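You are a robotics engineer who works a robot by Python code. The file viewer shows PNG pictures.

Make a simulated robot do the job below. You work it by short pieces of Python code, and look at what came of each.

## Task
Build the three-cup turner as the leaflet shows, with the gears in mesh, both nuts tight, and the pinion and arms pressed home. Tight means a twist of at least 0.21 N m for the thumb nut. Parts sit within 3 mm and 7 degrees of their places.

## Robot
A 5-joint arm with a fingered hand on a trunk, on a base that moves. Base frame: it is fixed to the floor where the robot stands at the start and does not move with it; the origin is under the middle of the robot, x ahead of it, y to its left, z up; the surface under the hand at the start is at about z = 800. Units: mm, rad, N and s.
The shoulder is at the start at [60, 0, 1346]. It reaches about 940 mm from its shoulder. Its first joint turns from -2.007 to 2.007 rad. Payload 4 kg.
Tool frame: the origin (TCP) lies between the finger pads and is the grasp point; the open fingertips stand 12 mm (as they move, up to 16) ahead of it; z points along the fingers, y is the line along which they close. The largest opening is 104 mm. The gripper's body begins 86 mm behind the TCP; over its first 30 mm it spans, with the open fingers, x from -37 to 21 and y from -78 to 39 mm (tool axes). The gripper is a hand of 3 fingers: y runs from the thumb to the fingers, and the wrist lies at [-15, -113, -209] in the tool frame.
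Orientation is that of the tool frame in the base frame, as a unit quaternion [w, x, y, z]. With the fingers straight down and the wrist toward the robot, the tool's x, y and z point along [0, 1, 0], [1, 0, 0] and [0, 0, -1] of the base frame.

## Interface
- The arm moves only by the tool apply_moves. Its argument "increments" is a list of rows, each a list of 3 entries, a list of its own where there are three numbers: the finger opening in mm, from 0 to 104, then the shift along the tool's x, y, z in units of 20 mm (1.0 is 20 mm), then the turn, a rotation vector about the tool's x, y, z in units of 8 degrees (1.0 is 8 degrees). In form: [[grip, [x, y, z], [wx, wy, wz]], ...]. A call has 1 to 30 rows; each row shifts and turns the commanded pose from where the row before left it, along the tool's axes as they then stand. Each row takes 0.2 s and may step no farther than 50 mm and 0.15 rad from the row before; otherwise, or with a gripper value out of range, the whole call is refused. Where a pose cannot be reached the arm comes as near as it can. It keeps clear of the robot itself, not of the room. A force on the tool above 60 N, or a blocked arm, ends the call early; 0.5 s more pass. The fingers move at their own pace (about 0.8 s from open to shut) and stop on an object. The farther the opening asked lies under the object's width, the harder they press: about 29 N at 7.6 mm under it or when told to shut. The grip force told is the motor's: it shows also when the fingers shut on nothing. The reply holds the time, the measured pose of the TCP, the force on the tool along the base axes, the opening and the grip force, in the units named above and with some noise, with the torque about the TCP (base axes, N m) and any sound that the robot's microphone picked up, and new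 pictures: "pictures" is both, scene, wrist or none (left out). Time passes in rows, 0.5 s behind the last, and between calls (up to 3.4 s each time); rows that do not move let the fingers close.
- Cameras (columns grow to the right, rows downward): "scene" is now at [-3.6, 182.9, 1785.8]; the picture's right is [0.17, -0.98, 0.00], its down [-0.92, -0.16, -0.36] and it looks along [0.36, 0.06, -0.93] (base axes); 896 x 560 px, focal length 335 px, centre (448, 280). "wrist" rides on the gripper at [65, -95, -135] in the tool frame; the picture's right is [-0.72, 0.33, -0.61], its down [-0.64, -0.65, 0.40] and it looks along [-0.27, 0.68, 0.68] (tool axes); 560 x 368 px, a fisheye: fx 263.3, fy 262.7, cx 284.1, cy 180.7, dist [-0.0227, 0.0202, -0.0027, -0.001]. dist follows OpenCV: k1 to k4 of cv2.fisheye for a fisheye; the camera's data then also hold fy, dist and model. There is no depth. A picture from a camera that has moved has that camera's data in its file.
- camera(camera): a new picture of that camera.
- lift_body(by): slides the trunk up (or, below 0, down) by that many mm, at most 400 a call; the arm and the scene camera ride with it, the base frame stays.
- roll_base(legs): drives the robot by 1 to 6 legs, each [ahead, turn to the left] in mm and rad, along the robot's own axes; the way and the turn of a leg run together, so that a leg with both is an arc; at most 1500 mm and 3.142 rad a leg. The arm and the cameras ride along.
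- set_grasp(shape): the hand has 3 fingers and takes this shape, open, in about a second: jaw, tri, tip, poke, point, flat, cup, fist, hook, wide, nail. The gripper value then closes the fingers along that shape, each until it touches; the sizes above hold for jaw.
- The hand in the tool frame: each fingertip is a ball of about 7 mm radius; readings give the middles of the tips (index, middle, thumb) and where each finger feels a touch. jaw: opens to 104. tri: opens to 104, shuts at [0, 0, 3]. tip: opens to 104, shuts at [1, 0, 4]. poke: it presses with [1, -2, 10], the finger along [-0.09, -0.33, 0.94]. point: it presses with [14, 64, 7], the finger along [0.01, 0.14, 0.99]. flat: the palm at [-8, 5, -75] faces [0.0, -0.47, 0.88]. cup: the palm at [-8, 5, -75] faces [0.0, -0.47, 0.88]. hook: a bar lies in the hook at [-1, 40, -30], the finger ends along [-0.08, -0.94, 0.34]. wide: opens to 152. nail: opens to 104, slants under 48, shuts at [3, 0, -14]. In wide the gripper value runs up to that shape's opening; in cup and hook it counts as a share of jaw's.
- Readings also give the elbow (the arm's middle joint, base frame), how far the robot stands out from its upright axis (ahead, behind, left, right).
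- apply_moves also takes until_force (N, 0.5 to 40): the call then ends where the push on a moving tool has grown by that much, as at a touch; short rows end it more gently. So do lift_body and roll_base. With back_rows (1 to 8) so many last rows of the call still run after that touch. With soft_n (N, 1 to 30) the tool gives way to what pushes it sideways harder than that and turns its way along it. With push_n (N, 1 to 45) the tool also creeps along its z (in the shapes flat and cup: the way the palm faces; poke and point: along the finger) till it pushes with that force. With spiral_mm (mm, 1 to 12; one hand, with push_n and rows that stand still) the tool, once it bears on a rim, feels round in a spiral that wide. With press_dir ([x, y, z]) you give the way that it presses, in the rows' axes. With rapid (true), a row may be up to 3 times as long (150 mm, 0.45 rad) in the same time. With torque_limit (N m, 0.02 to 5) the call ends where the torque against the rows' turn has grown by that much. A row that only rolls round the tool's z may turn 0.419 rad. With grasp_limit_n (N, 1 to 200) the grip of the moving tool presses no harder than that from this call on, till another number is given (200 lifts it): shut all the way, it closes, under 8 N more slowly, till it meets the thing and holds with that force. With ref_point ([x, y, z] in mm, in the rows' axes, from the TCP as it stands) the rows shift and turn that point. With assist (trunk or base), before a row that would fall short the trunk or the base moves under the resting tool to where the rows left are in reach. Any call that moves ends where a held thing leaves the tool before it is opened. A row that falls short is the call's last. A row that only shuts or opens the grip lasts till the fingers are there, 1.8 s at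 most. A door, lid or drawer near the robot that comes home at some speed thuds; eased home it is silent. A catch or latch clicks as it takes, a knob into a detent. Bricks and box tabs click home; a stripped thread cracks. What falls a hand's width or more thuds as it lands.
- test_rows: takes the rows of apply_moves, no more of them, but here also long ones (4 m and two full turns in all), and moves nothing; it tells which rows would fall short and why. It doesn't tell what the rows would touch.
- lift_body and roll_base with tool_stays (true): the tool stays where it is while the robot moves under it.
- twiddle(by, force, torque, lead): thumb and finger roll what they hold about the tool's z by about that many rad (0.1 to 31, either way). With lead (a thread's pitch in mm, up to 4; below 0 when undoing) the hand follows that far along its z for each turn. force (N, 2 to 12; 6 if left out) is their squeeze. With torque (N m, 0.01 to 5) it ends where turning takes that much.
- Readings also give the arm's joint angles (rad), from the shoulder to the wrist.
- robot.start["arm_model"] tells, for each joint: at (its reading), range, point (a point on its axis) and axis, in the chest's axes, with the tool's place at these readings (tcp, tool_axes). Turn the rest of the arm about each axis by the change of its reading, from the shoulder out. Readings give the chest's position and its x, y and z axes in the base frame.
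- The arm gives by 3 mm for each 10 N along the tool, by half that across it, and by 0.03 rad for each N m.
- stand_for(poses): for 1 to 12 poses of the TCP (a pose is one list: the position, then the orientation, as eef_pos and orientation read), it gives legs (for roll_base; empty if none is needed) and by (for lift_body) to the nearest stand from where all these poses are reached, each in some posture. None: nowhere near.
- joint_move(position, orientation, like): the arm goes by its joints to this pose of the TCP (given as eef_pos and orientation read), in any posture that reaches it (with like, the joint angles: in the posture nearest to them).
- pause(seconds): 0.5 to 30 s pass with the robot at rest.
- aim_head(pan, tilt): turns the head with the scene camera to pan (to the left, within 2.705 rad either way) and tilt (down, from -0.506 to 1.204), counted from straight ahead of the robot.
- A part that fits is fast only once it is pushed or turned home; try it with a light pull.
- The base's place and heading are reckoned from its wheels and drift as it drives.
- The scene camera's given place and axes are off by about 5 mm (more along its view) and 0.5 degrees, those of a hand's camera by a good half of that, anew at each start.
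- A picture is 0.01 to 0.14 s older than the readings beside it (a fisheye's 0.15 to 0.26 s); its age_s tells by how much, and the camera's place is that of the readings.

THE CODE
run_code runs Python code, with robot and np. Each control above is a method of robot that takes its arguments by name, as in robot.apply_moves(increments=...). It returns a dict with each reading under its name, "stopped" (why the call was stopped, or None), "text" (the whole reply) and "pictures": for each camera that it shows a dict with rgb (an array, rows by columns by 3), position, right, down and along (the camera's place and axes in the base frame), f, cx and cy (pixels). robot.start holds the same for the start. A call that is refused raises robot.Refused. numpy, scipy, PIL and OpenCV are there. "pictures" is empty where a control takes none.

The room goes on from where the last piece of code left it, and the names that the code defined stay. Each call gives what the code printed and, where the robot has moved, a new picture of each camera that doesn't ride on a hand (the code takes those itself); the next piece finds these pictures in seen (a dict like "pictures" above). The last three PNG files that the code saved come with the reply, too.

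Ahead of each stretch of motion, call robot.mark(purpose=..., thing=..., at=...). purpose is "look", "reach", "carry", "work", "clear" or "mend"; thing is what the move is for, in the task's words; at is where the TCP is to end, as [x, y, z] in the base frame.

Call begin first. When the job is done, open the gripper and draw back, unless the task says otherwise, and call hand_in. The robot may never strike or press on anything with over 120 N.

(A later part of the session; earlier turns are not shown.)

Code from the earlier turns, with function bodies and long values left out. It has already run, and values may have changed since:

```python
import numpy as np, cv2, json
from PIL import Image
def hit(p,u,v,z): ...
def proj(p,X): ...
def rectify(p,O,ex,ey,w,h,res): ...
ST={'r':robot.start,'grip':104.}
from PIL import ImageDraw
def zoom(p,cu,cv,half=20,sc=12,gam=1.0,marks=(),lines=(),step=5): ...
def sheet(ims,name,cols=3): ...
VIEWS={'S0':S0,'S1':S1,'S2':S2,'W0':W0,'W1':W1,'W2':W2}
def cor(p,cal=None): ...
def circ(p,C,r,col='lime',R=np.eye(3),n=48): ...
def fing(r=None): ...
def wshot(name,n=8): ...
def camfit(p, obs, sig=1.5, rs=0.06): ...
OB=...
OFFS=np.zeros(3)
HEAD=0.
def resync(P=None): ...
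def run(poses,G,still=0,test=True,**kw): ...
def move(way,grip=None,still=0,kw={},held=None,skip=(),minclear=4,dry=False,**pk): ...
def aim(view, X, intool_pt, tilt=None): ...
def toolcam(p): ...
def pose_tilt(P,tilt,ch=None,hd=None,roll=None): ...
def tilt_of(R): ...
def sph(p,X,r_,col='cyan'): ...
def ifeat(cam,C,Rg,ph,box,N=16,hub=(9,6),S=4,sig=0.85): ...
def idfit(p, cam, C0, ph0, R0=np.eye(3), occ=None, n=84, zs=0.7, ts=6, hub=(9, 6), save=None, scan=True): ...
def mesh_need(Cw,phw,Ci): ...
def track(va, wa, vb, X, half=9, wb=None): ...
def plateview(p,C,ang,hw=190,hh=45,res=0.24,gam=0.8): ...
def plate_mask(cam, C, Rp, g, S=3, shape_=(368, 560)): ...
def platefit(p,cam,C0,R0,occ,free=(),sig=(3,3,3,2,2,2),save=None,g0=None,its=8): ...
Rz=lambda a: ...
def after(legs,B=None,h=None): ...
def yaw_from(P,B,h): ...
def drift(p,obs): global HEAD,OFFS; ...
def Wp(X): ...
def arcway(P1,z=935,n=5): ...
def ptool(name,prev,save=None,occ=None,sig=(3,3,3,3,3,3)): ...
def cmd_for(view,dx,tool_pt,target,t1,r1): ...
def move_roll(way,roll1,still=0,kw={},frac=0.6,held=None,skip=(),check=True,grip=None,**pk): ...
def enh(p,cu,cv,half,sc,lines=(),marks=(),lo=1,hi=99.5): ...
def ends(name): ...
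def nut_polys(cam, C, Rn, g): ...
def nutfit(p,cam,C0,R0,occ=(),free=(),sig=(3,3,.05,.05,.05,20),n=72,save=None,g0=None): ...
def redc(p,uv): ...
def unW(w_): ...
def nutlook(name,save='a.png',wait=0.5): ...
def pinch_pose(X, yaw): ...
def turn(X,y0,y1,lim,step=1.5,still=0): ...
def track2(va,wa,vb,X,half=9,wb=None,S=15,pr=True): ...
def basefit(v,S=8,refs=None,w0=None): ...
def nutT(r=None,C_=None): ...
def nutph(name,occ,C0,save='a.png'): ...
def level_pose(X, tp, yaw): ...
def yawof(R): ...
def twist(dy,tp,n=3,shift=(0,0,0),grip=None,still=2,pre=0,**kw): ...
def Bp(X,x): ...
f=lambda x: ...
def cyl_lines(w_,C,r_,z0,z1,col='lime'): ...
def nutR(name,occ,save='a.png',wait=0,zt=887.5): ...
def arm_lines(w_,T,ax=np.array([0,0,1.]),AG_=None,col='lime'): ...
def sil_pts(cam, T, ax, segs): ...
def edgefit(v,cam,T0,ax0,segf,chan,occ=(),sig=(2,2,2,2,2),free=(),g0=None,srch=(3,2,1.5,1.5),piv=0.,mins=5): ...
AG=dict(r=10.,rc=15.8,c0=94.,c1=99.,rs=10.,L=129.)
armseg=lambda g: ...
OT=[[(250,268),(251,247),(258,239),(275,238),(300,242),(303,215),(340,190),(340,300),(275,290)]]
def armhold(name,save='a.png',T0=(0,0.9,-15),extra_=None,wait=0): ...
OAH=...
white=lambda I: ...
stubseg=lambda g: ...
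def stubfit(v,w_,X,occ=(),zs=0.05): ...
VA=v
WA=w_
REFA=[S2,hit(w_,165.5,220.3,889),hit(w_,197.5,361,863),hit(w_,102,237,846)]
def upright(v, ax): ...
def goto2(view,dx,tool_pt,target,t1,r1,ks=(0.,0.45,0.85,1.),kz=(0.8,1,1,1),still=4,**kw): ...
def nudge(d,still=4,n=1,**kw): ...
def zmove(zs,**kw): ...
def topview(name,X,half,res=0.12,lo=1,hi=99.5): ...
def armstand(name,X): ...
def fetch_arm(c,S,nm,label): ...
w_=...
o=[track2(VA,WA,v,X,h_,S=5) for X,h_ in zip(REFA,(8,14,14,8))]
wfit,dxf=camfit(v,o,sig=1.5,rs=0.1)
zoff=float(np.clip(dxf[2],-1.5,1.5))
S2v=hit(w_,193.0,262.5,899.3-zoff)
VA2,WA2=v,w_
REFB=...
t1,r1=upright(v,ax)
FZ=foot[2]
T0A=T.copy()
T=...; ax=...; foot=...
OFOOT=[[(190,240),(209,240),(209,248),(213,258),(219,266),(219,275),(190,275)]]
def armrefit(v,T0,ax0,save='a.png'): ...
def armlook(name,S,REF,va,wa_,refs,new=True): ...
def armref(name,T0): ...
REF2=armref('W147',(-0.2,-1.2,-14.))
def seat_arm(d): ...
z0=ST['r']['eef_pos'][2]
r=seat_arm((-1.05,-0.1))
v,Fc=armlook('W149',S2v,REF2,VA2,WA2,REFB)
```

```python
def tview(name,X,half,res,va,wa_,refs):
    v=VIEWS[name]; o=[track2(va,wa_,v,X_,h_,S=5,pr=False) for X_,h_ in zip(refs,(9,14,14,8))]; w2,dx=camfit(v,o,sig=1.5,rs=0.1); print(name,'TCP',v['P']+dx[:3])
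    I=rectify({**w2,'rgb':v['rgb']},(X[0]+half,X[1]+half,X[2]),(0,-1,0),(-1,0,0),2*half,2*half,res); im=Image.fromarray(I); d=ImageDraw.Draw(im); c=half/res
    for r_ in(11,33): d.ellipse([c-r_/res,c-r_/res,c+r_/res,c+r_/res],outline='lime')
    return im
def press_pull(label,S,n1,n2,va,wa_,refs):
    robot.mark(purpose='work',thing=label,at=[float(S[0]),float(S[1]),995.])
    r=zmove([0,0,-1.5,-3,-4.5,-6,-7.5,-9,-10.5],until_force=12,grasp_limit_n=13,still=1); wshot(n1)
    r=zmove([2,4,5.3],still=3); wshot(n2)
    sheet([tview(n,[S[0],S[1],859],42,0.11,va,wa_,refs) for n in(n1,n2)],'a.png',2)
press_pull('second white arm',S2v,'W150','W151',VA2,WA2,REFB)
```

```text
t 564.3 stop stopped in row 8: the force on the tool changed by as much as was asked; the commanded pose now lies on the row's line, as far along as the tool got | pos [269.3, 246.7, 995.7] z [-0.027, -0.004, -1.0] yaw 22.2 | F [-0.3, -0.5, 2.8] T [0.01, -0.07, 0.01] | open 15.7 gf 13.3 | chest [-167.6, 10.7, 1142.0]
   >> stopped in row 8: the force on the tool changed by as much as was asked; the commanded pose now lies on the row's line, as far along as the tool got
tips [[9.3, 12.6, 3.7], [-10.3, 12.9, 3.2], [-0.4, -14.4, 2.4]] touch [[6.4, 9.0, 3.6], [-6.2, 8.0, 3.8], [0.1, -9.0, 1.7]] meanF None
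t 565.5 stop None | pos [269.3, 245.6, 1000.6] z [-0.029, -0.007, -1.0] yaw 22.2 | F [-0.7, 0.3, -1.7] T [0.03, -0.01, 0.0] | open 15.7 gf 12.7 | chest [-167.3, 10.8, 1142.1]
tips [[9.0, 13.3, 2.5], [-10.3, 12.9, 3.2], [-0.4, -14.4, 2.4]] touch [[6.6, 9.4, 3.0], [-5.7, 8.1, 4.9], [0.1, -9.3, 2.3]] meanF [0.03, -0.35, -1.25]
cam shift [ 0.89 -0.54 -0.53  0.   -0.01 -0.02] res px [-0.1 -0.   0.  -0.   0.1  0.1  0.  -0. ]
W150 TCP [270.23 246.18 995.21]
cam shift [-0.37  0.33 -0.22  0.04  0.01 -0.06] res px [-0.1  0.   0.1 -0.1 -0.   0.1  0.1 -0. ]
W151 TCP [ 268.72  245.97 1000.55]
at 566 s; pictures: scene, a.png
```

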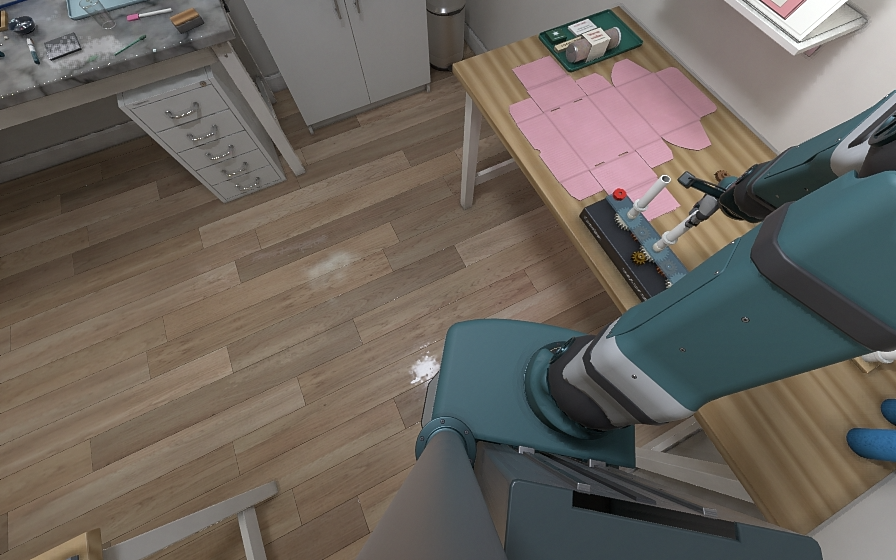

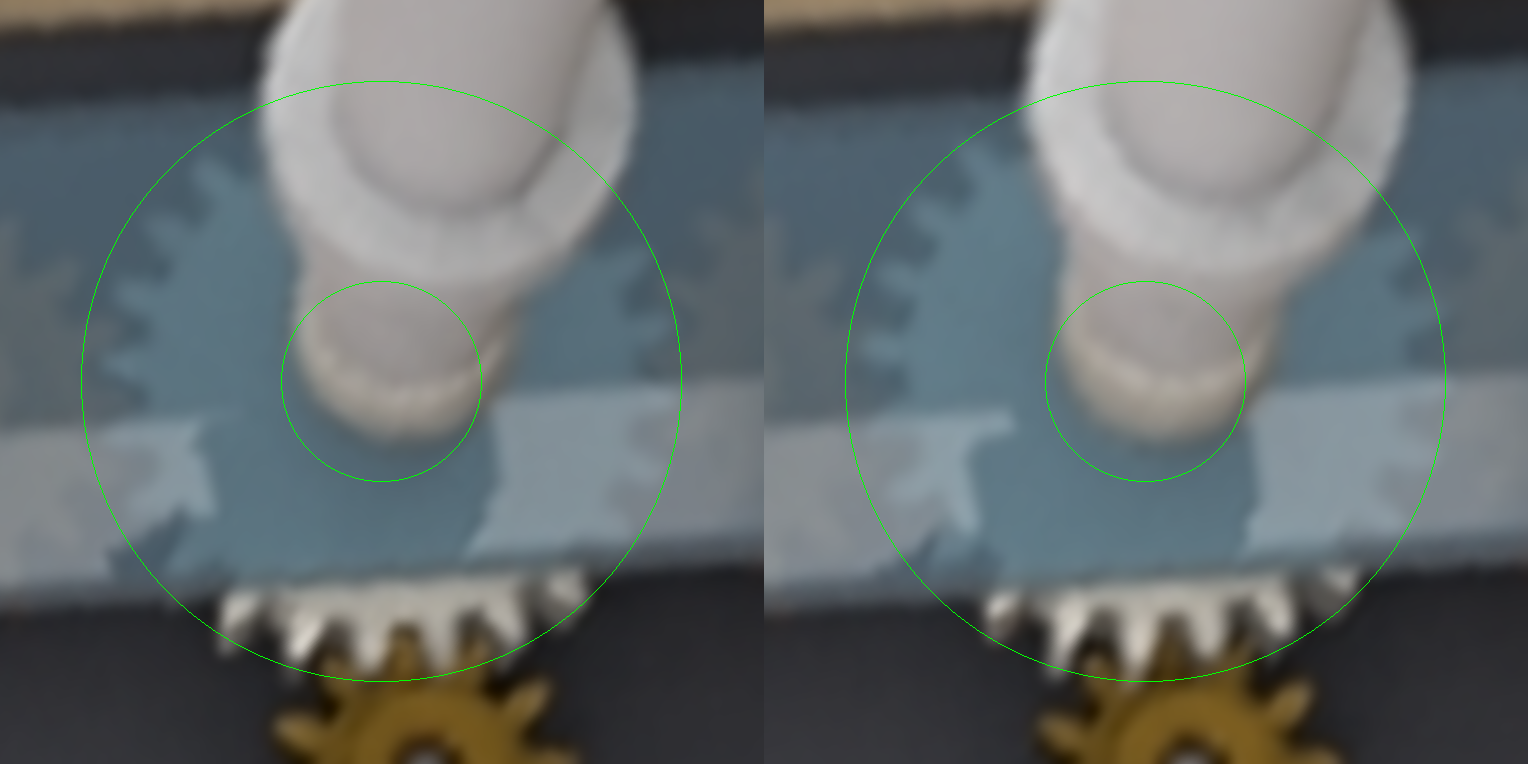

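```python
r=zmove([-2.2,-4.2,-5.5,-6.5],until_force=3,still=1); wshot('W152')
sheet([tview(n,[S2v[0],S2v[1],859],42,0.11,VA2,WA2,REFB) for n in('W150','W152')],'b.png',2)
if r['eef_pos'][2]<998.0:
    robot.mark(purpose='clear',thing='second white arm',at=[270.,246.,1035.])
    Pc,Rc=ST['cmd']; r=run([(Pc,Rc)]*2,[28,42]); fing()
    OB['armP2']=('c',tuple(Rz(-np.degrees(HEAD))@(S2v-OFFS))[:2],11,880,1012)
    A3=Wp((593.15,-160.94,941.5))+[-1,-1,0]
    robot.mark(purpose='reach',thing='third white arm',at=[float(A3[0]),float(A3[1]),926.])
    Pc,Rc=ST['cmd']; ST['tilt']=float(tilt_of(Rc))
    r=move_roll([(Pc[0],Pc[1],1050,0),(420,100,1030,0),(A3[0]-30,A3[1]+25,980,0),(A3[0]-1,A3[1],968,0)],0.,grip=44,still=4,skip=('armP2',),rad=25,vmax=46)
    if not r['stopped']:
        v=wshot('W153'); w_=cor(v)
        T,ax,g,E=edgefit(v,w_,A3,[0,0,1.],armseg,white,OT,sig=(2,2,.7,.5,.5),g0=AG)
        u=proj(w_,T); zoom(v,u[0]-28,u[1]+10,45,12,1.0,lines=arm_lines(w_,T,ax,g),marks=[(*e,'red') for e in E]).save('a.png')
```

```text
t 567.0 stop stopped in row 5: the force on the tool changed by as much as was asked; the commanded pose now lies on the row's line, as far along as the tool got | pos [268.3, 245.1, 997.1] z [-0.029, -0.007, -1.0] yaw 22.2 | F [0.2, -0.3, 0.8] T [0.0, 0.01, -0.03] | open 15.3 gf 12.7 | chest [-167.4, 10.8, 1142.1]
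   >> stopped in row 5: the force on the tool changed by as much as was asked; the commanded pose now lies on the row's line, as far along as the tool got
tips [[9.2, 12.0, 2.8], [-10.3, 12.9, 3.2], [-0.4, -14.4, 2.4]] touch [[6.6, 9.1, 3.2], [-5.7, 9.1, 3.7], [0.1, -8.9, 1.9]] meanF None
cam shift [ 0.89 -0.54 -0.53  0.   -0.01 -0.02] res px [-0.1 -0.   0.  -0.   0.1  0.1  0.  -0. ]
W150 TCP [270.23 246.18 995.21]
cam shift [ 1.43  0.38 -1.25  0.03 -0.03 -0.08] res px [-0.1  0.1  0.1 -0.1 -0.  -0.   0.1  0. ]
W152 TCP [269.72 245.59 995.78]
t 568.7 stop None | pos [268.2, 245.2, 996.9] z [-0.029, -0.007, -1.0] yaw 22.2 | F [-0.2, 0.6, -0.6] T [0.01, 0.02, 0.0] | open 38.0 gf 0.1 | chest [-167.4, 10.8, 1142.1]
tips [[8.2, 27.6, 4.5], [-8.9, 27.5, 3.8], [-0.1, -28.5, 2.8]] touch None meanF [-0.13, -0.13, 0.52]
clear: [('arm3', (20, 'mid', [585.0, -144.0, 972.0])), ('shelf', (49, 'palm', [594.0, -152.0, 968.0])), ('armP1', (68, 'idx', [268.0, 245.0, 1000.0])), ('leaflet', (81, 'palm', [594.0, -152.0, 968.0]))]
t 572.8 stop None | pos [600.3, -151.1, 967.8] z [0.001, -0.002, -1.0] yaw -17.2 | F [0.3, -0.8, -0.4] T [0.02, 0.02, -0.01] | open 41.5 gf 0.1 | chest [-167.3, 10.7, 1142.1]
top [ 595.66 -152.22  941.55] axis deg [-0.42  0.31] {} n 59 / 71 rms 0.30
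at 573 s; pictures: scene, b.png, a.png
```

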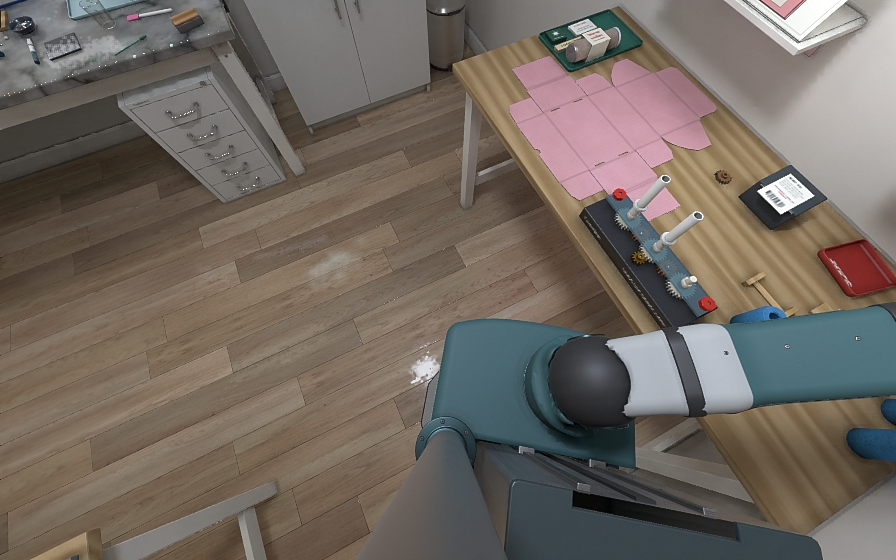

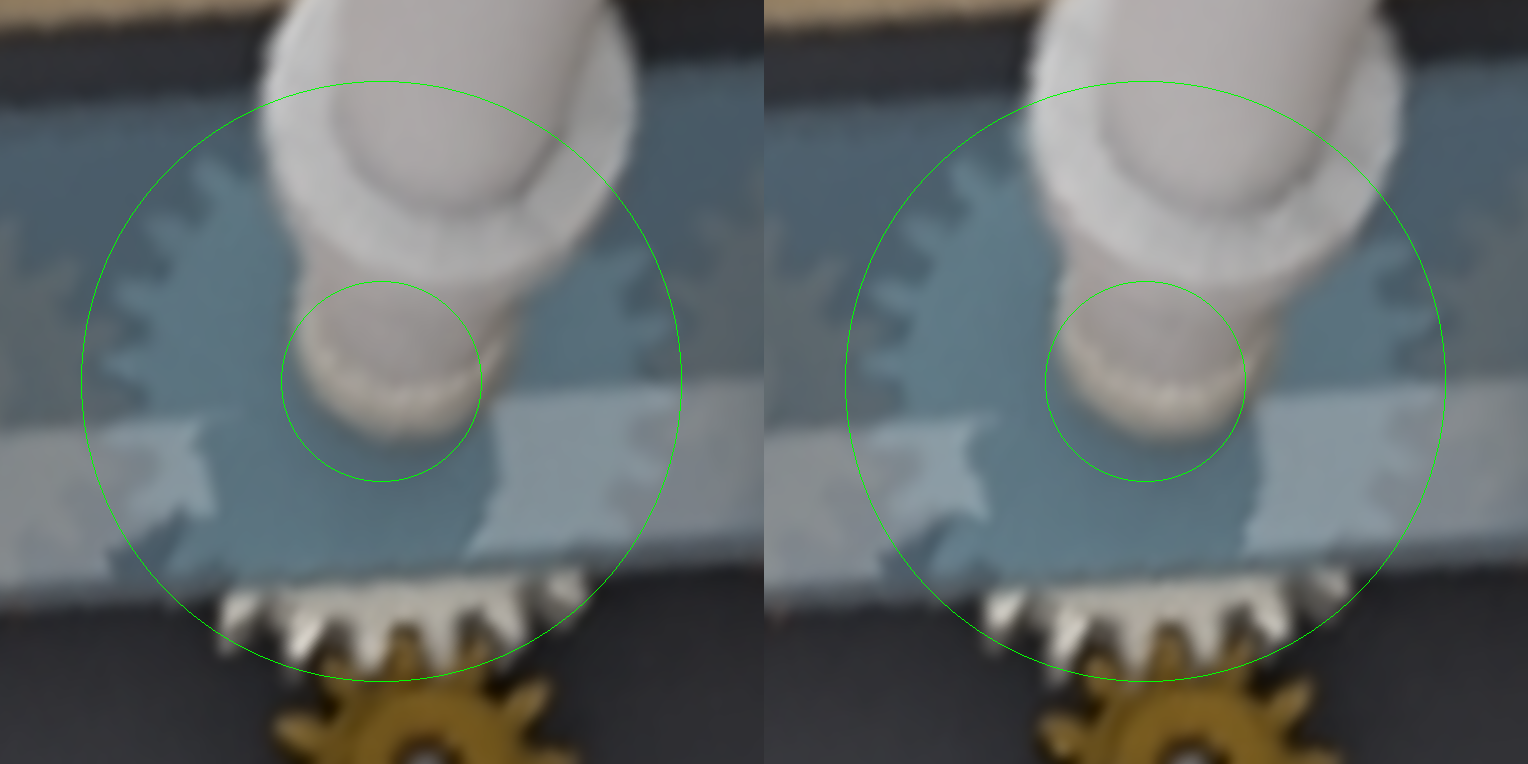

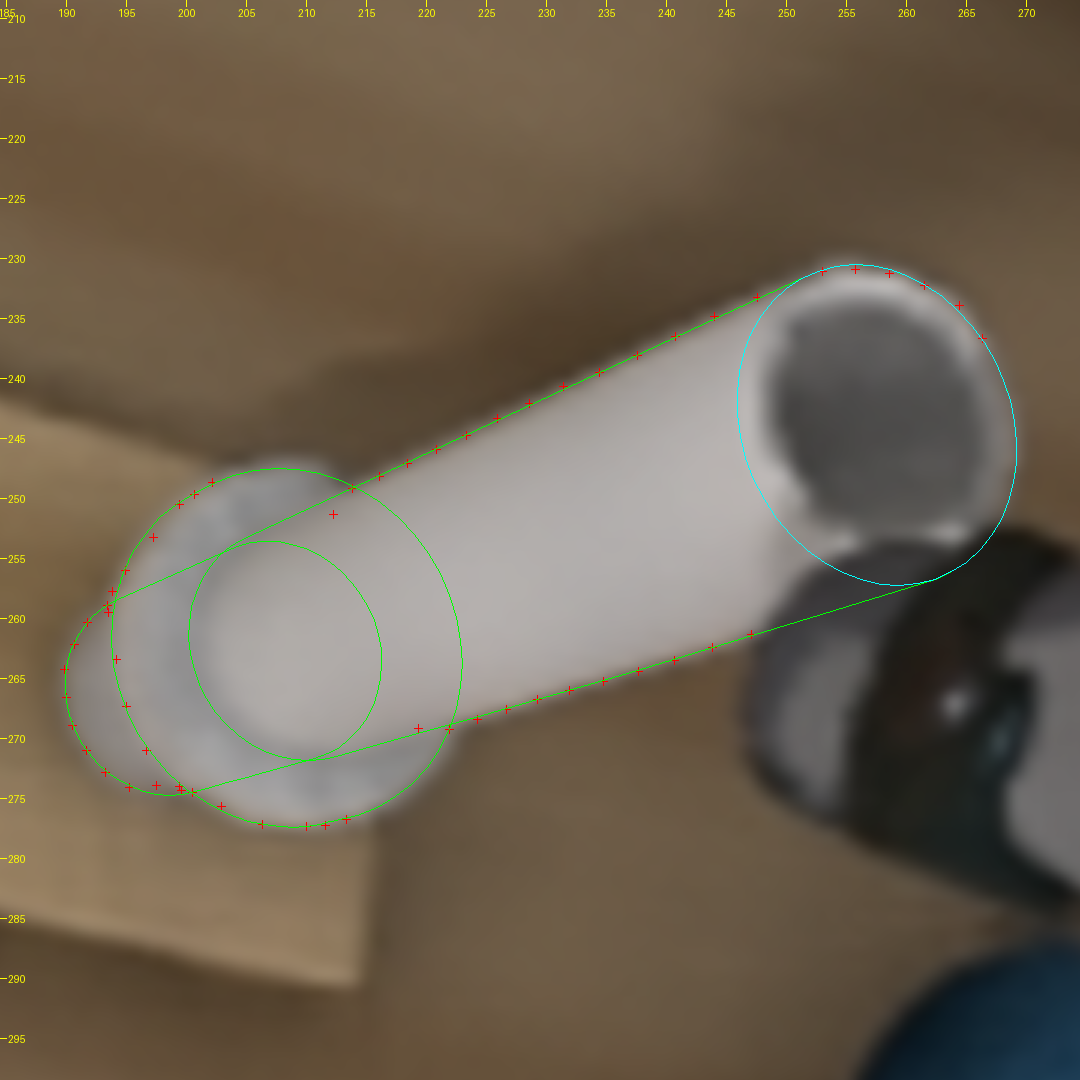

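```python
resync(); ST['tilt']=0.; A3v=T.copy()
Tc=aim(v,[T[0],T[1],926.],np.array([0.4,0.,0.]),tilt=0); print(Tc)
r=move([(Tc[0],Tc[1],952,0),(*Tc,0)],grip=34,still=3,skip=('arm3',),vmax=16,acc=6,rad=12)
if not r['stopped']: v,c=armstand('W154',A3v)
```

```text
[ 595.77 -152.75  926.07]
clear: [('shelf', (45, 'palm', [600.0, -151.0, 967.0])), ('leaflet', (76, 'palm', [600.0, -151.0, 967.0])), ('foam2', (80, 'mid', [596.0, -153.0, 927.0])), ('rack', (104, 'thumb', [596.0, -153.0, 926.0]))]
t 574.7 stop None | pos [592.3, -151.0, 923.7] z [-0.0, -0.003, -1.0] yaw -17.2 | F [-1.0, -0.8, -0.9] T [-0.01, 0.02, -0.06] | open 30.9 gf 0.0 | chest [-167.2, 10.7, 1142.1]
tips [[8.9, 24.1, 4.1], [-9.4, 24.0, 3.7], [0.2, -23.9, 3.0]] touch None meanF [-0.2, 0.04, 0.09]
top [ 593.07 -151.75  939.86] axis deg [-0.41  0.33] {} n 49 / 71 rms 0.29
top in tool [ -0.5    1.02 -16.12] axis at tips [-0.52  1.18  2.88]
at 575 s; pictures: scene, a.png
```

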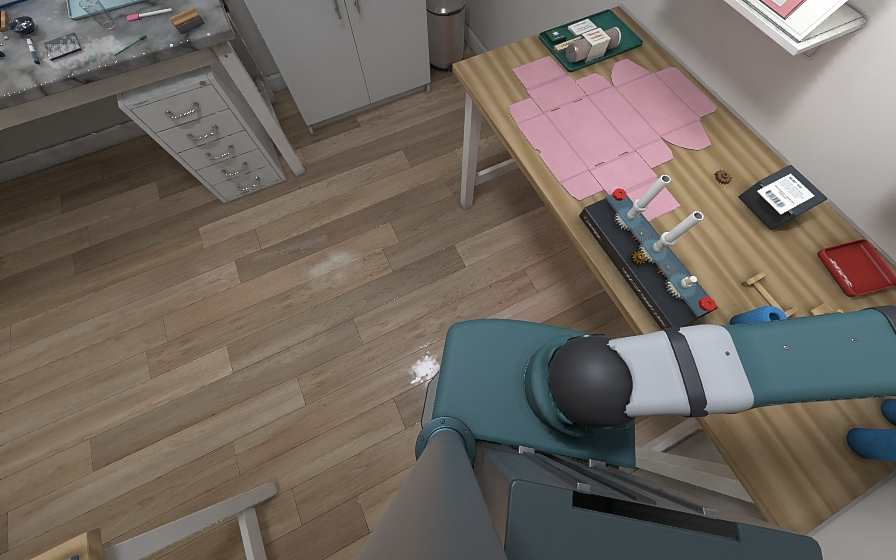

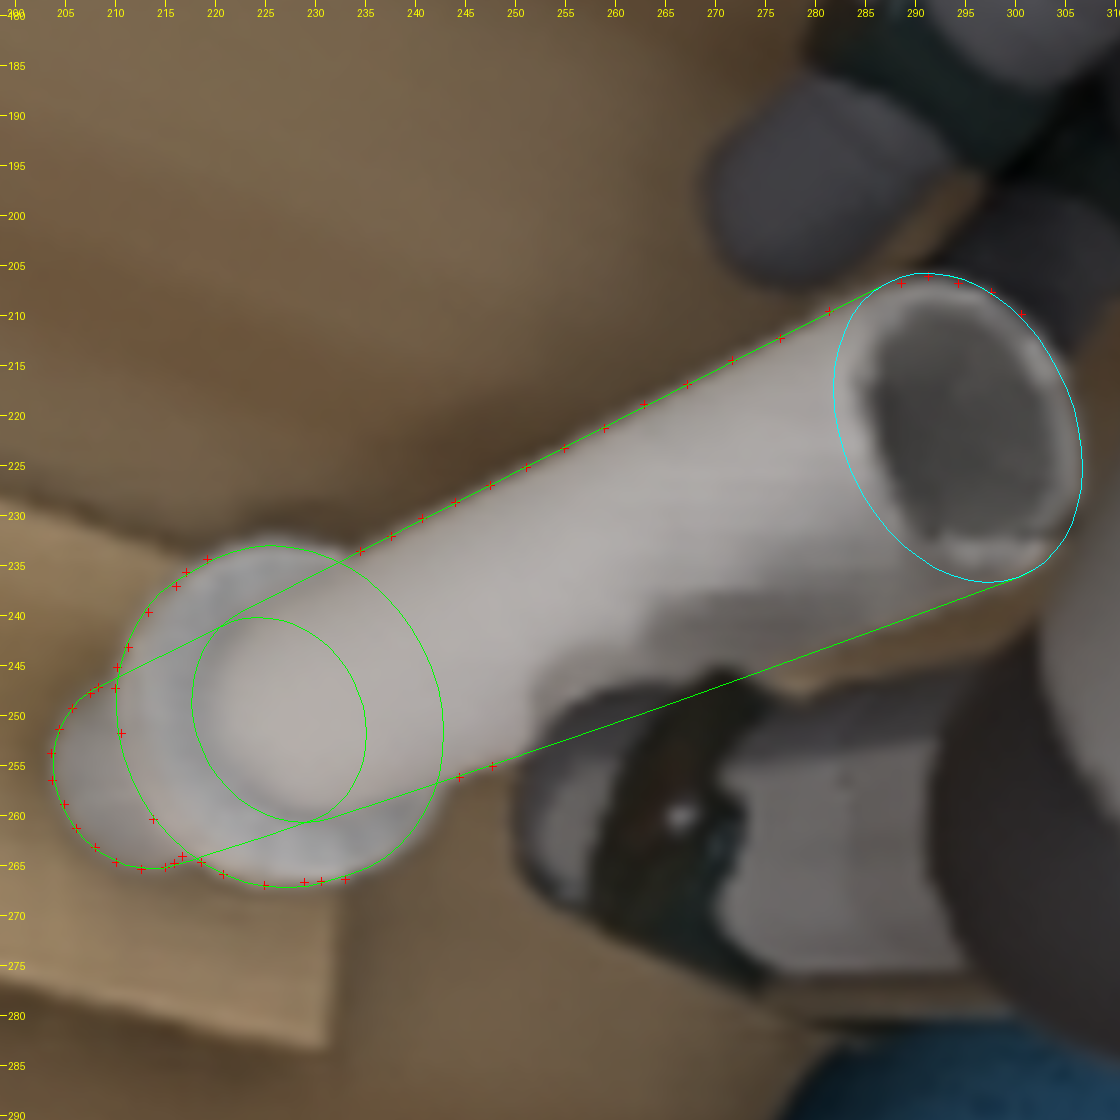

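```python
S3=REFB[0].copy(); print(S3)
r=fetch_arm(c,S3,'arm3','third white arm')
if not r['stopped']:
    v=wshot('W155'); REF3=armref('W155',(-0.2,-0.5,-16.)); print(REF3); w_=cor(v); u=proj(w_,S3); tc=toolcam(v)
    zoom(v,255,235,56,10,1.0,lines=arm_lines(tc,REF3[0],REF3[1])).save('a.png')
    Image.fromarray(v['rgb']).resize((1400,920),Image.LANCZOS).save('b.png')
    enh(v,u[0],u[1],20,24,lines=[circ(w_,S3,7.2),circ(w_,S3-[0,0,17.3],11,'red')],marks=[u]).save('c.png'); print(u)
```

```text
[276.28 146.46 899.3 ]
t 576.7 stop None | pos [595.0, -151.1, 923.3] z [-0.0, -0.003, -1.0] yaw -17.2 | F [-0.6, 0.3, 0.6] T [0.0, -0.01, 0.02] | open 12.3 gf 4.7 | chest [-167.3, 10.7, 1142.1]
tips [[9.0, 12.2, 3.6], [-8.7, 14.5, 2.8], [0.0, -14.4, 2.4]] touch [[5.8, 7.9, 3.8], [-5.9, 8.7, 2.9], [0.0, -9.5, 3.3]] meanF [0.37, 0.14, 0.43]
clear: [('shelf', (50, 'palm', [597.0, -153.0, 962.0])), ('foam2', (80, 'mid', [597.0, -153.0, 927.0])), ('leaflet', (81, 'palm', [597.0, -153.0, 962.0])), ('rack', (104, 'idx', [597.0, -153.0, 927.0]))]
t 578.7 stop None | pos [594.3, -152.1, 962.0] z [-0.0, -0.003, -1.0] yaw -17.2 | F [-0.4, -0.6, -0.6] T [0.02, 0.0, 0.01] | open 11.2 gf 6.4 | chest [-167.3, 10.6, 1142.1]
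clear: [('g3', (12, 'held', [292.0, 138.0, 1027.0])), ('foam1', (31, 'held', [408.0, 34.0, 1037.0])), ('nutR', (35, 'held', [306.0, 127.0, 1030.0])), ('plate', (36, 'held', [292.0, 138.0, 1027.0]))]
t 582.8 stop None | pos [289.6, 139.6, 1027.5] z [0.004, 0.005, -1.0] yaw 8.2 | F [0.1, -0.4, -0.4] T [0.0, 0.01, -0.01] | open 10.7 gf 5.7 | chest [-167.4, 10.8, 1142.1]
tips [[9.8, 10.8, 6.1], [-9.4, 14.1, 4.3], [0.0, -14.4, 2.4]] touch [[6.4, 7.7, 3.7], [-6.0, 10.8, 3.9], [1.2, -9.1, 3.4]] meanF [-0.1, 0.23, -0.02]
top [ -0.1    0.18 -20.59] axis deg [0.65 1.4 ] {} n 38 / 71 rms 0.23
top [ -0.07   0.19 -20.59] axis deg [0.71 1.36] {} n 24 / 71 rms 0.16
(array([ -0.1 ,   0.18, -20.59]), array([ 0.01,  0.02, -1.  ]), array([ -1.57,  -2.97, 108.36]), array([ -1.66,  -2.87, 108.37]))
[194.21 264.35]
at 583 s; pictures: scene, a.png, b.png, c.png
```

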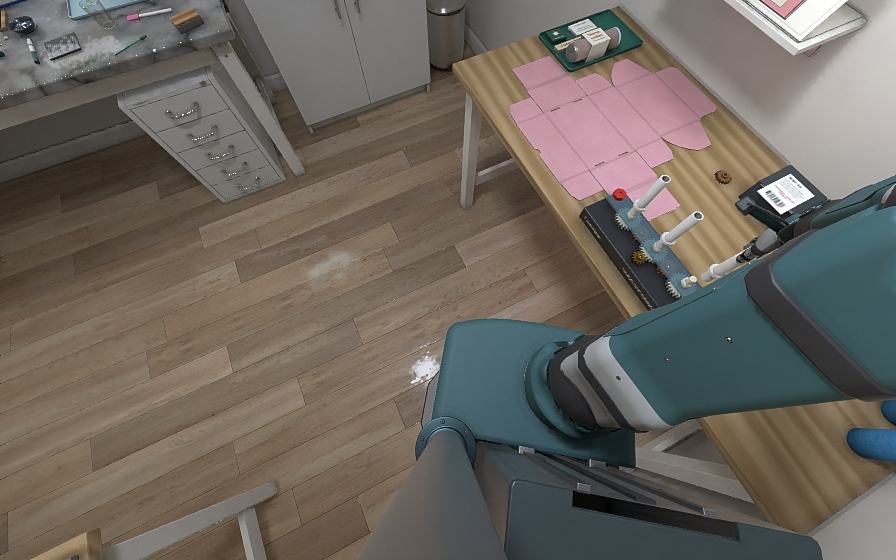

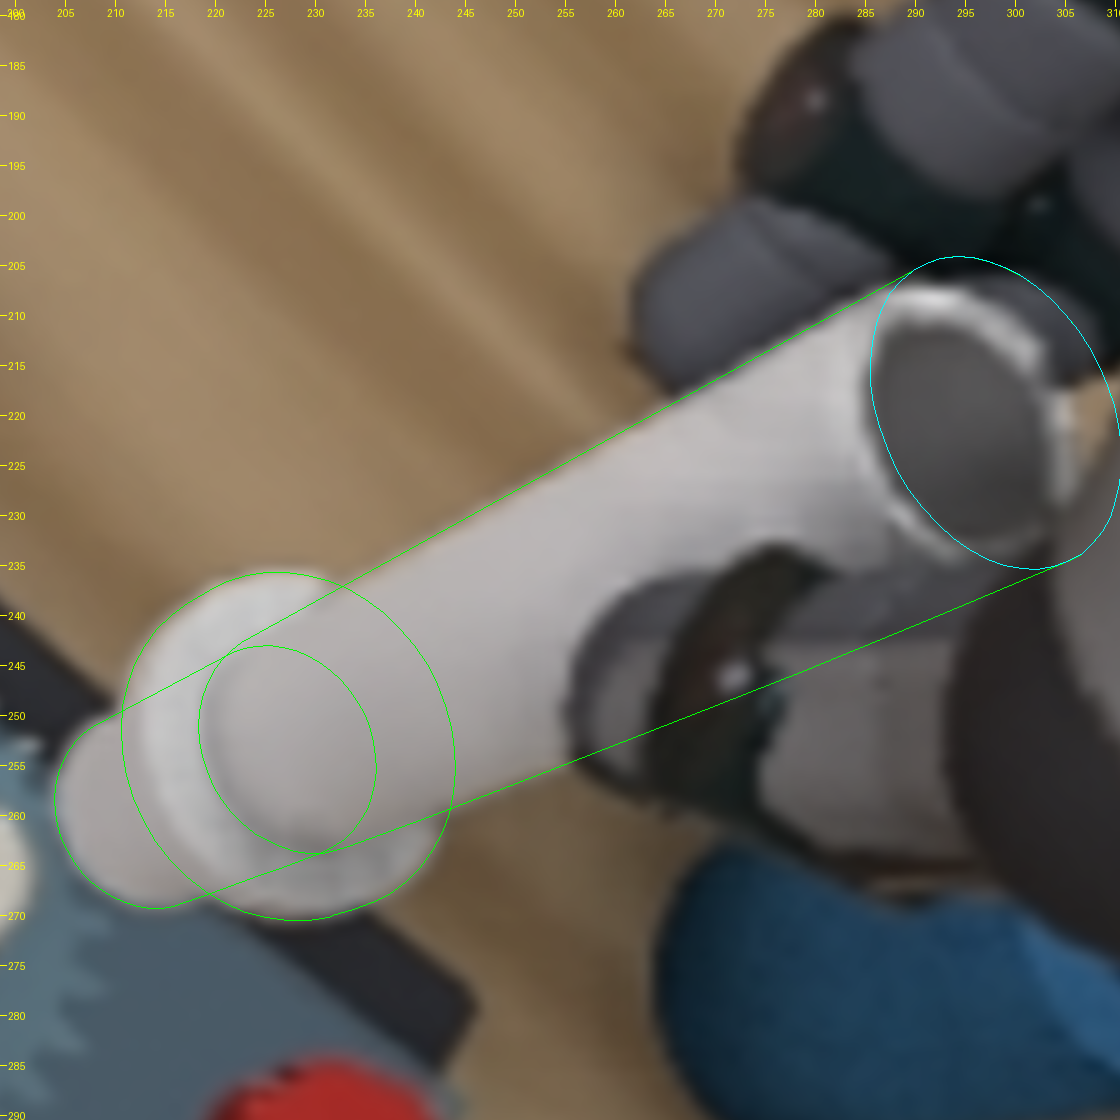

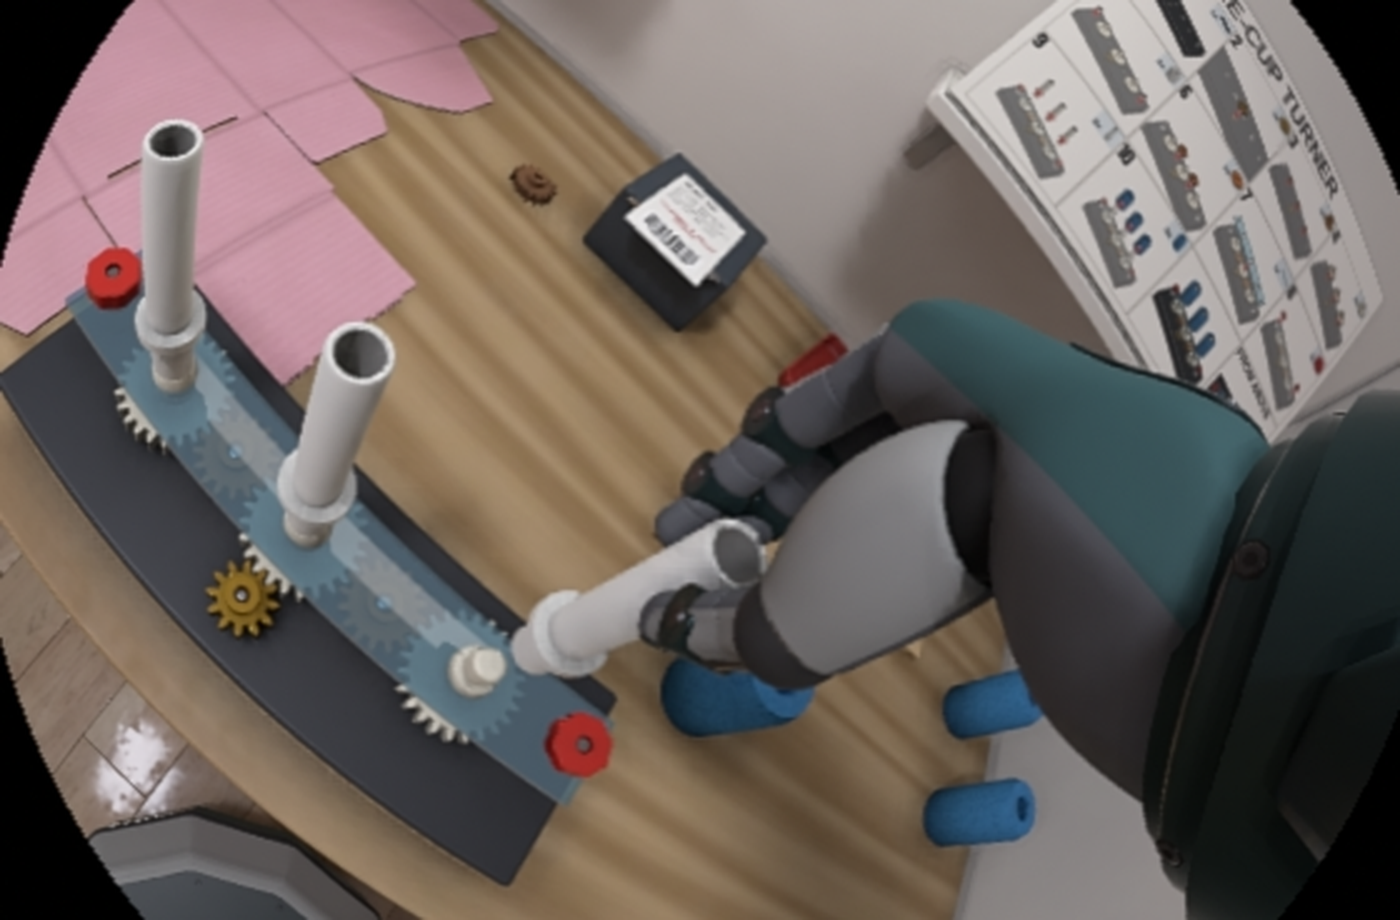

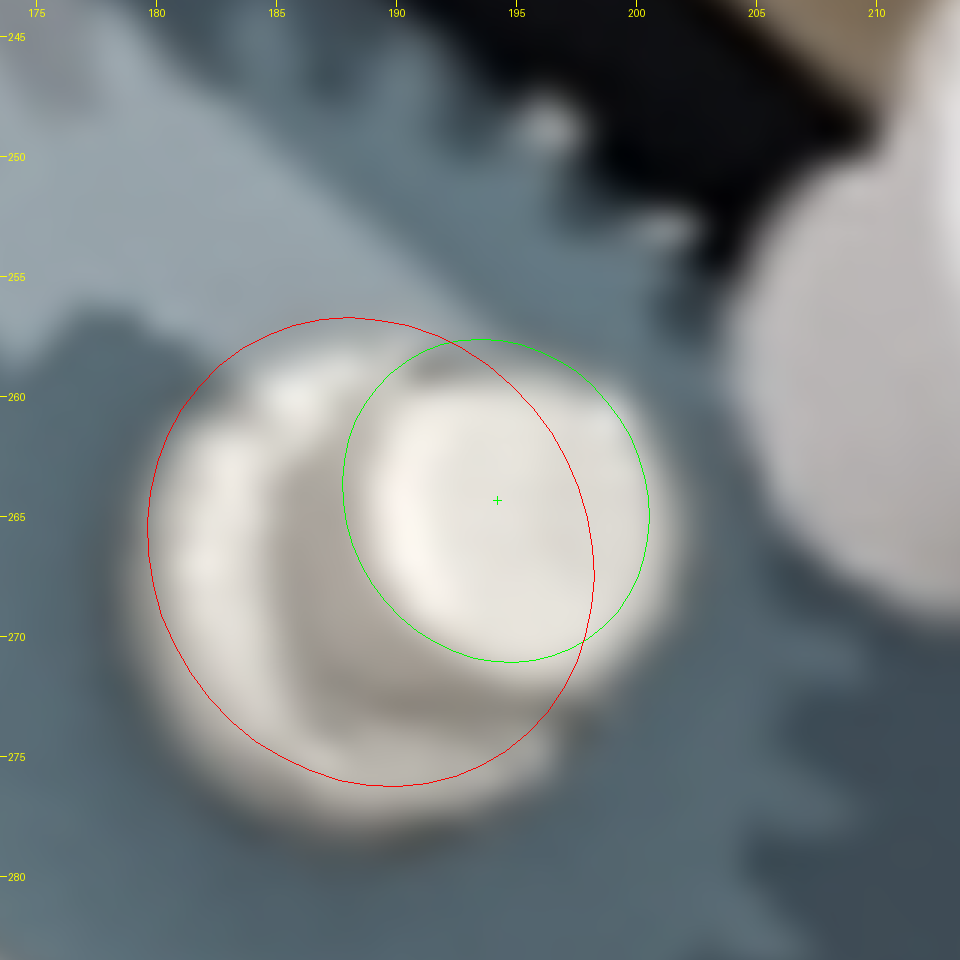

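```python
tc=toolcam(v); T,ax,g,E=edgefit(v,tc,(-0.1,0.3,-16.3),[0.01,0.01,-1.],armseg,white,OAH,sig=(0.8,0.8,0.1,3,3),g0=AG,piv=19,srch=(3,2,1.5))
REF3=(T,ax,T-ax*AG['L'],armrefit(v,T,ax,'c.png')[2]); print(REF3)
refs=[hit(WA2,695/2.5,897/2.5,889),REFB[0],REFB[2],hit(WA2,284/2.5,369/2.5,889)]
o=[track2(VA2,WA2,v,X,h_,S=5) for X,h_ in zip(refs,(8,8,14,13))]; wfit,dxf=camfit(v,o,sig=1.5,rs=0.1)
zst=897.8-float(np.clip(dxf[2],-2,2)); S3v=hit(w_,195.3,265.5,zst); print(S3v)
VA3,WA3=v,w_; REFC=[hit(w_,583/2.5,745/2.5,889),hit(w_,113/2.5,272/2.5,889),hit(w_,241/2.5,596/2.5,863),hit(w_,507/2.5,880/2.5,846)]
t1,r1=upright(v,ax); print(t1,r1)
r=goto2(v,np.zeros(6),REF3[2],S3v+[0,0,2.5],t1,r1,ks=(0.25,0.65,0.92,1),kz=(0.15,0.5,0.85,1))
if not r['stopped']: v,Fc=armlook('W156',S3v,REF3,VA3,WA3,REFC)
```

```text
top [ -0.34   0.46 -16.31] axis deg [1.05 0.84] {} n 37 / 71 rms 0.30
top [ -0.32   0.37 -16.36] axis deg [1.1  0.69] {} n 23 / 71 rms 0.20
(array([ -0.34,   0.46, -16.31]), array([ 0.02,  0.01, -1.  ]), array([ -2.71,  -1.43, 112.66]), array([ -2.79,  -1.2 , 112.61]))
track [281.  88. 889.] [ 0.2 -1.4] 0.97
track [276. 146. 899.] [-0.4 -0.8] 0.95
track [226. 241. 863.] [ 0.2 -1.6] 0.86
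track [259. 400. 889.] [ 0. -2.] 0.91
cam shift [-0.12  1.    0.71  0.06  0.01  0.01] res px [-0.3 -0.   0.4  0.  -0.2 -0.  -0.   0. ]
[276.96 144.42 897.09]
0.6395274590875722 1.381966033730957
t 584.5 stop None | pos [275.7, 145.0, 1011.1] z [0.01, 0.018, -1.0] yaw 8.0 | F [0.2, -0.5, 0.1] T [0.01, 0.0, -0.04] | open 10.7 gf 6.4 | chest [-167.4, 10.8, 1142.1]
top [ -0.54   0.29 -16.34] axis deg [0.41 0.55] {} n 23 / 71 rms 0.20
foot in tool [ -1.37  -1.2  112.71]
cam shift [ 0.16 -1.09  0.5  -0.02 -0.02  0.02] res px [-0.1  0.2  0.  -0.  -0.1  0.   0.3 -0.2]
foot [275.96 144.38 898.88] minus stub [-1.   -0.04  1.79] axis [-0.06 -0.56]
at 585 s; pictures: scene, c.png, a.png, b.png
```

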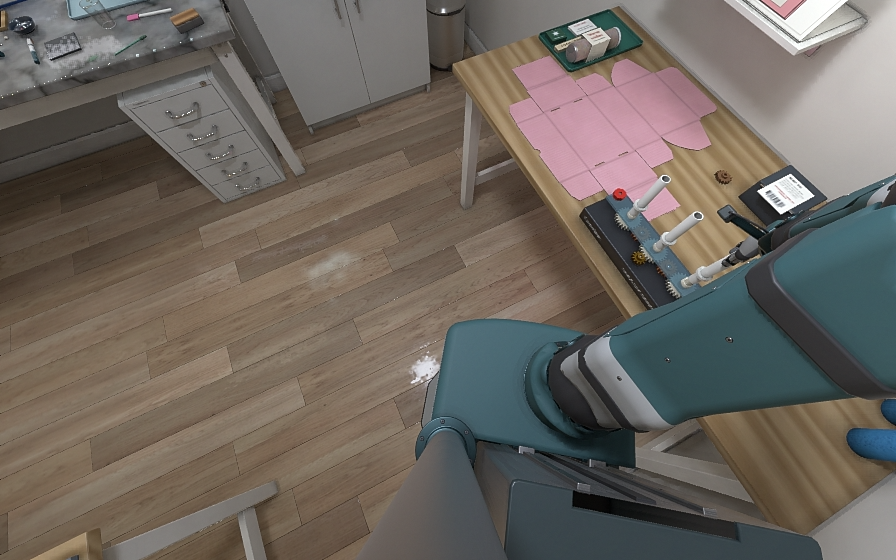

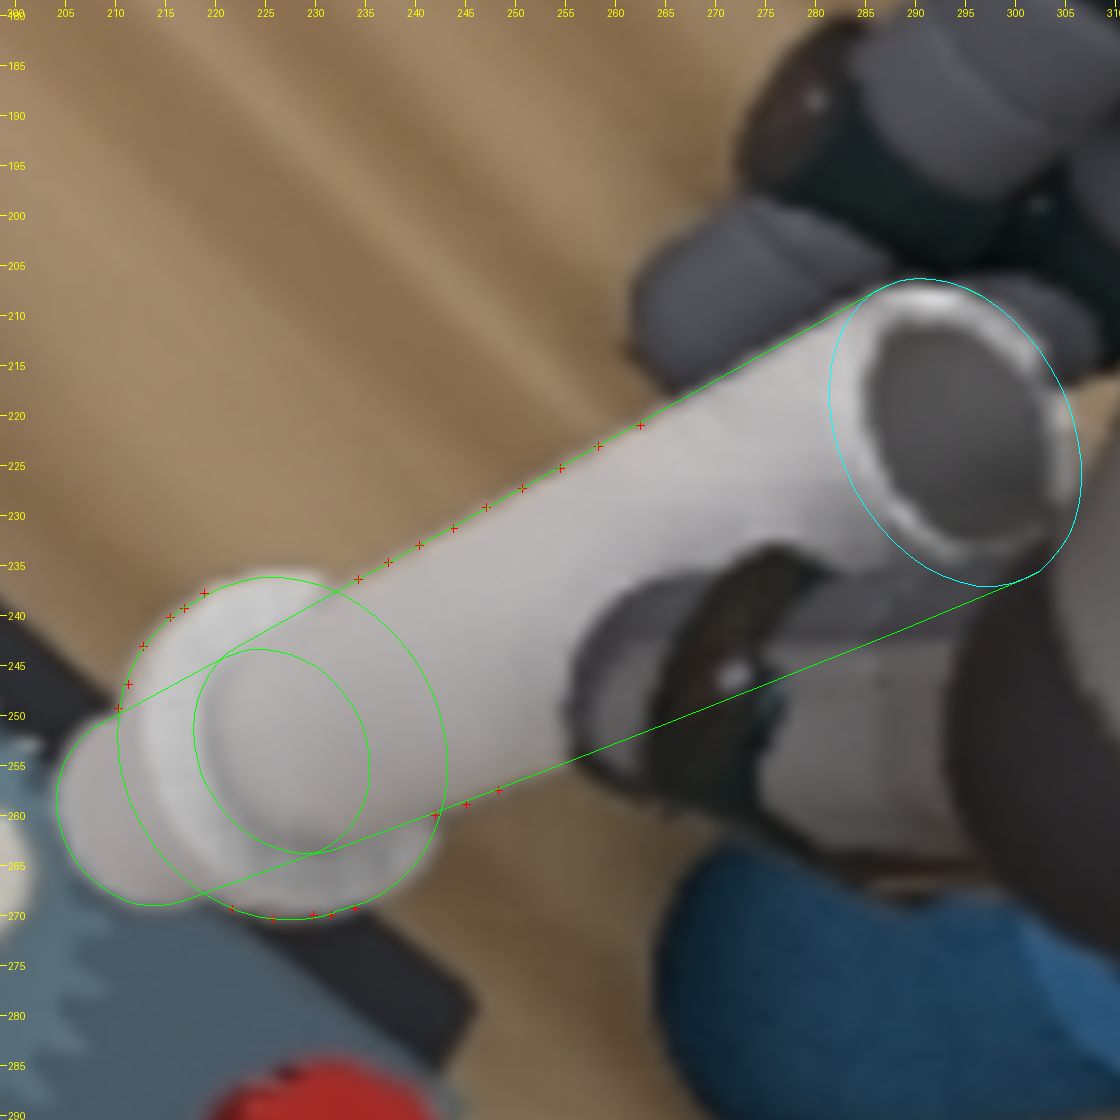

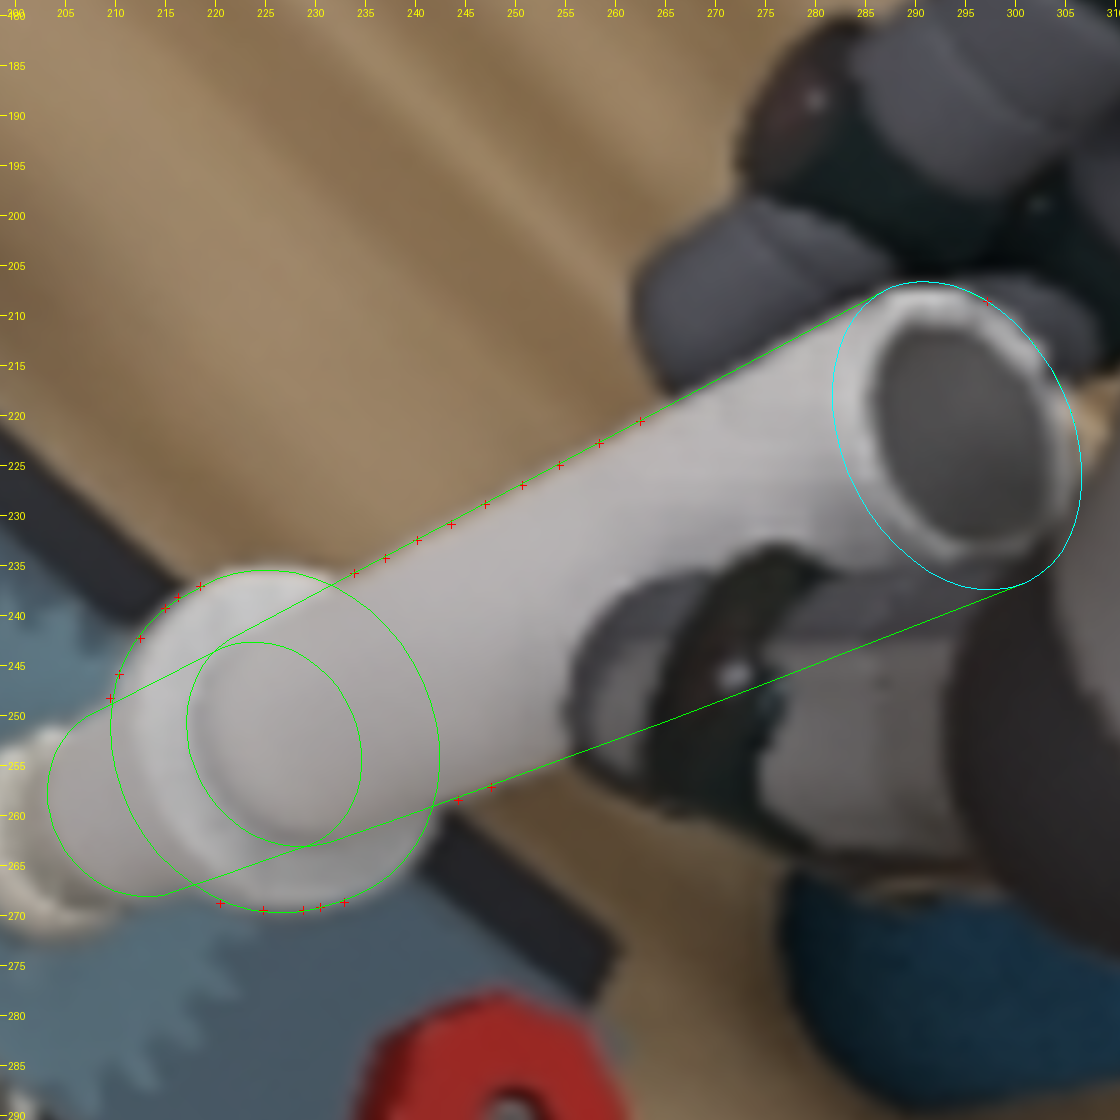

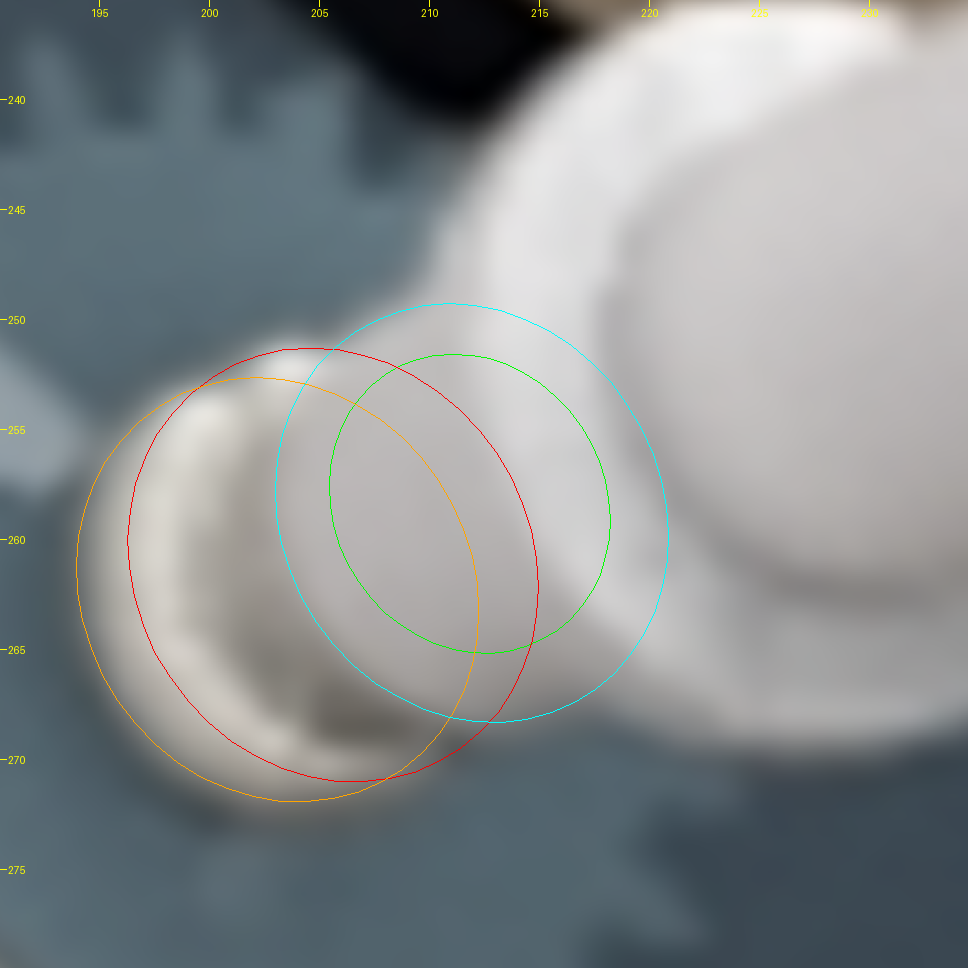

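```python
z0=ST['r']['eef_pos'][2]
r=seat_arm((0.55,0.0)); print('sank',z0-r['eef_pos'][2])
v,Fc=armlook('W157',S3v,REF3,VA3,WA3,REFC)
```

```text
t 587.1 stop stopped in row 11: the force on the tool changed by as much as was asked; the commanded pose now lies on the row's line, as far along as the tool got | pos [275.6, 145.2, 995.9] z [0.01, 0.018, -1.0] yaw 8.0 | F [-0.3, -0.1, 0.3] T [0.01, -0.01, 0.03] | open 10.6 gf 6.3 | chest [-167.4, 10.8, 1142.0]
   >> heard: snap
   >> stopped in row 11: the force on the tool changed by as much as was asked; the commanded pose now lies on the row's line, as far along as the tool got
tips [[9.8, 10.8, 6.1], [-9.4, 14.1, 4.3], [0.0, -14.4, 2.4]] touch [[5.7, 8.6, 3.9], [-6.0, 9.8, 4.4], [1.5, -9.3, 3.3]] meanF None
sank 15.200000000000045
top [ -0.6    0.28 -16.37] axis deg [0.51 0.5 ] {} n 23 / 71 rms 0.30
foot in tool [ -1.67  -1.09 112.67]
cam shift [ 0.59 -1.32 -0.06 -0.02 -0.02  0.02] res px [-0.   0.1  0.  -0.  -0.   0.1  0.1 -0.2]
foot [276.71 143.94 883.23] minus stub [ -0.25  -0.48 -13.86] axis [-0.13 -0.45]
at 587 s; pictures: scene, a.png, b.png
```

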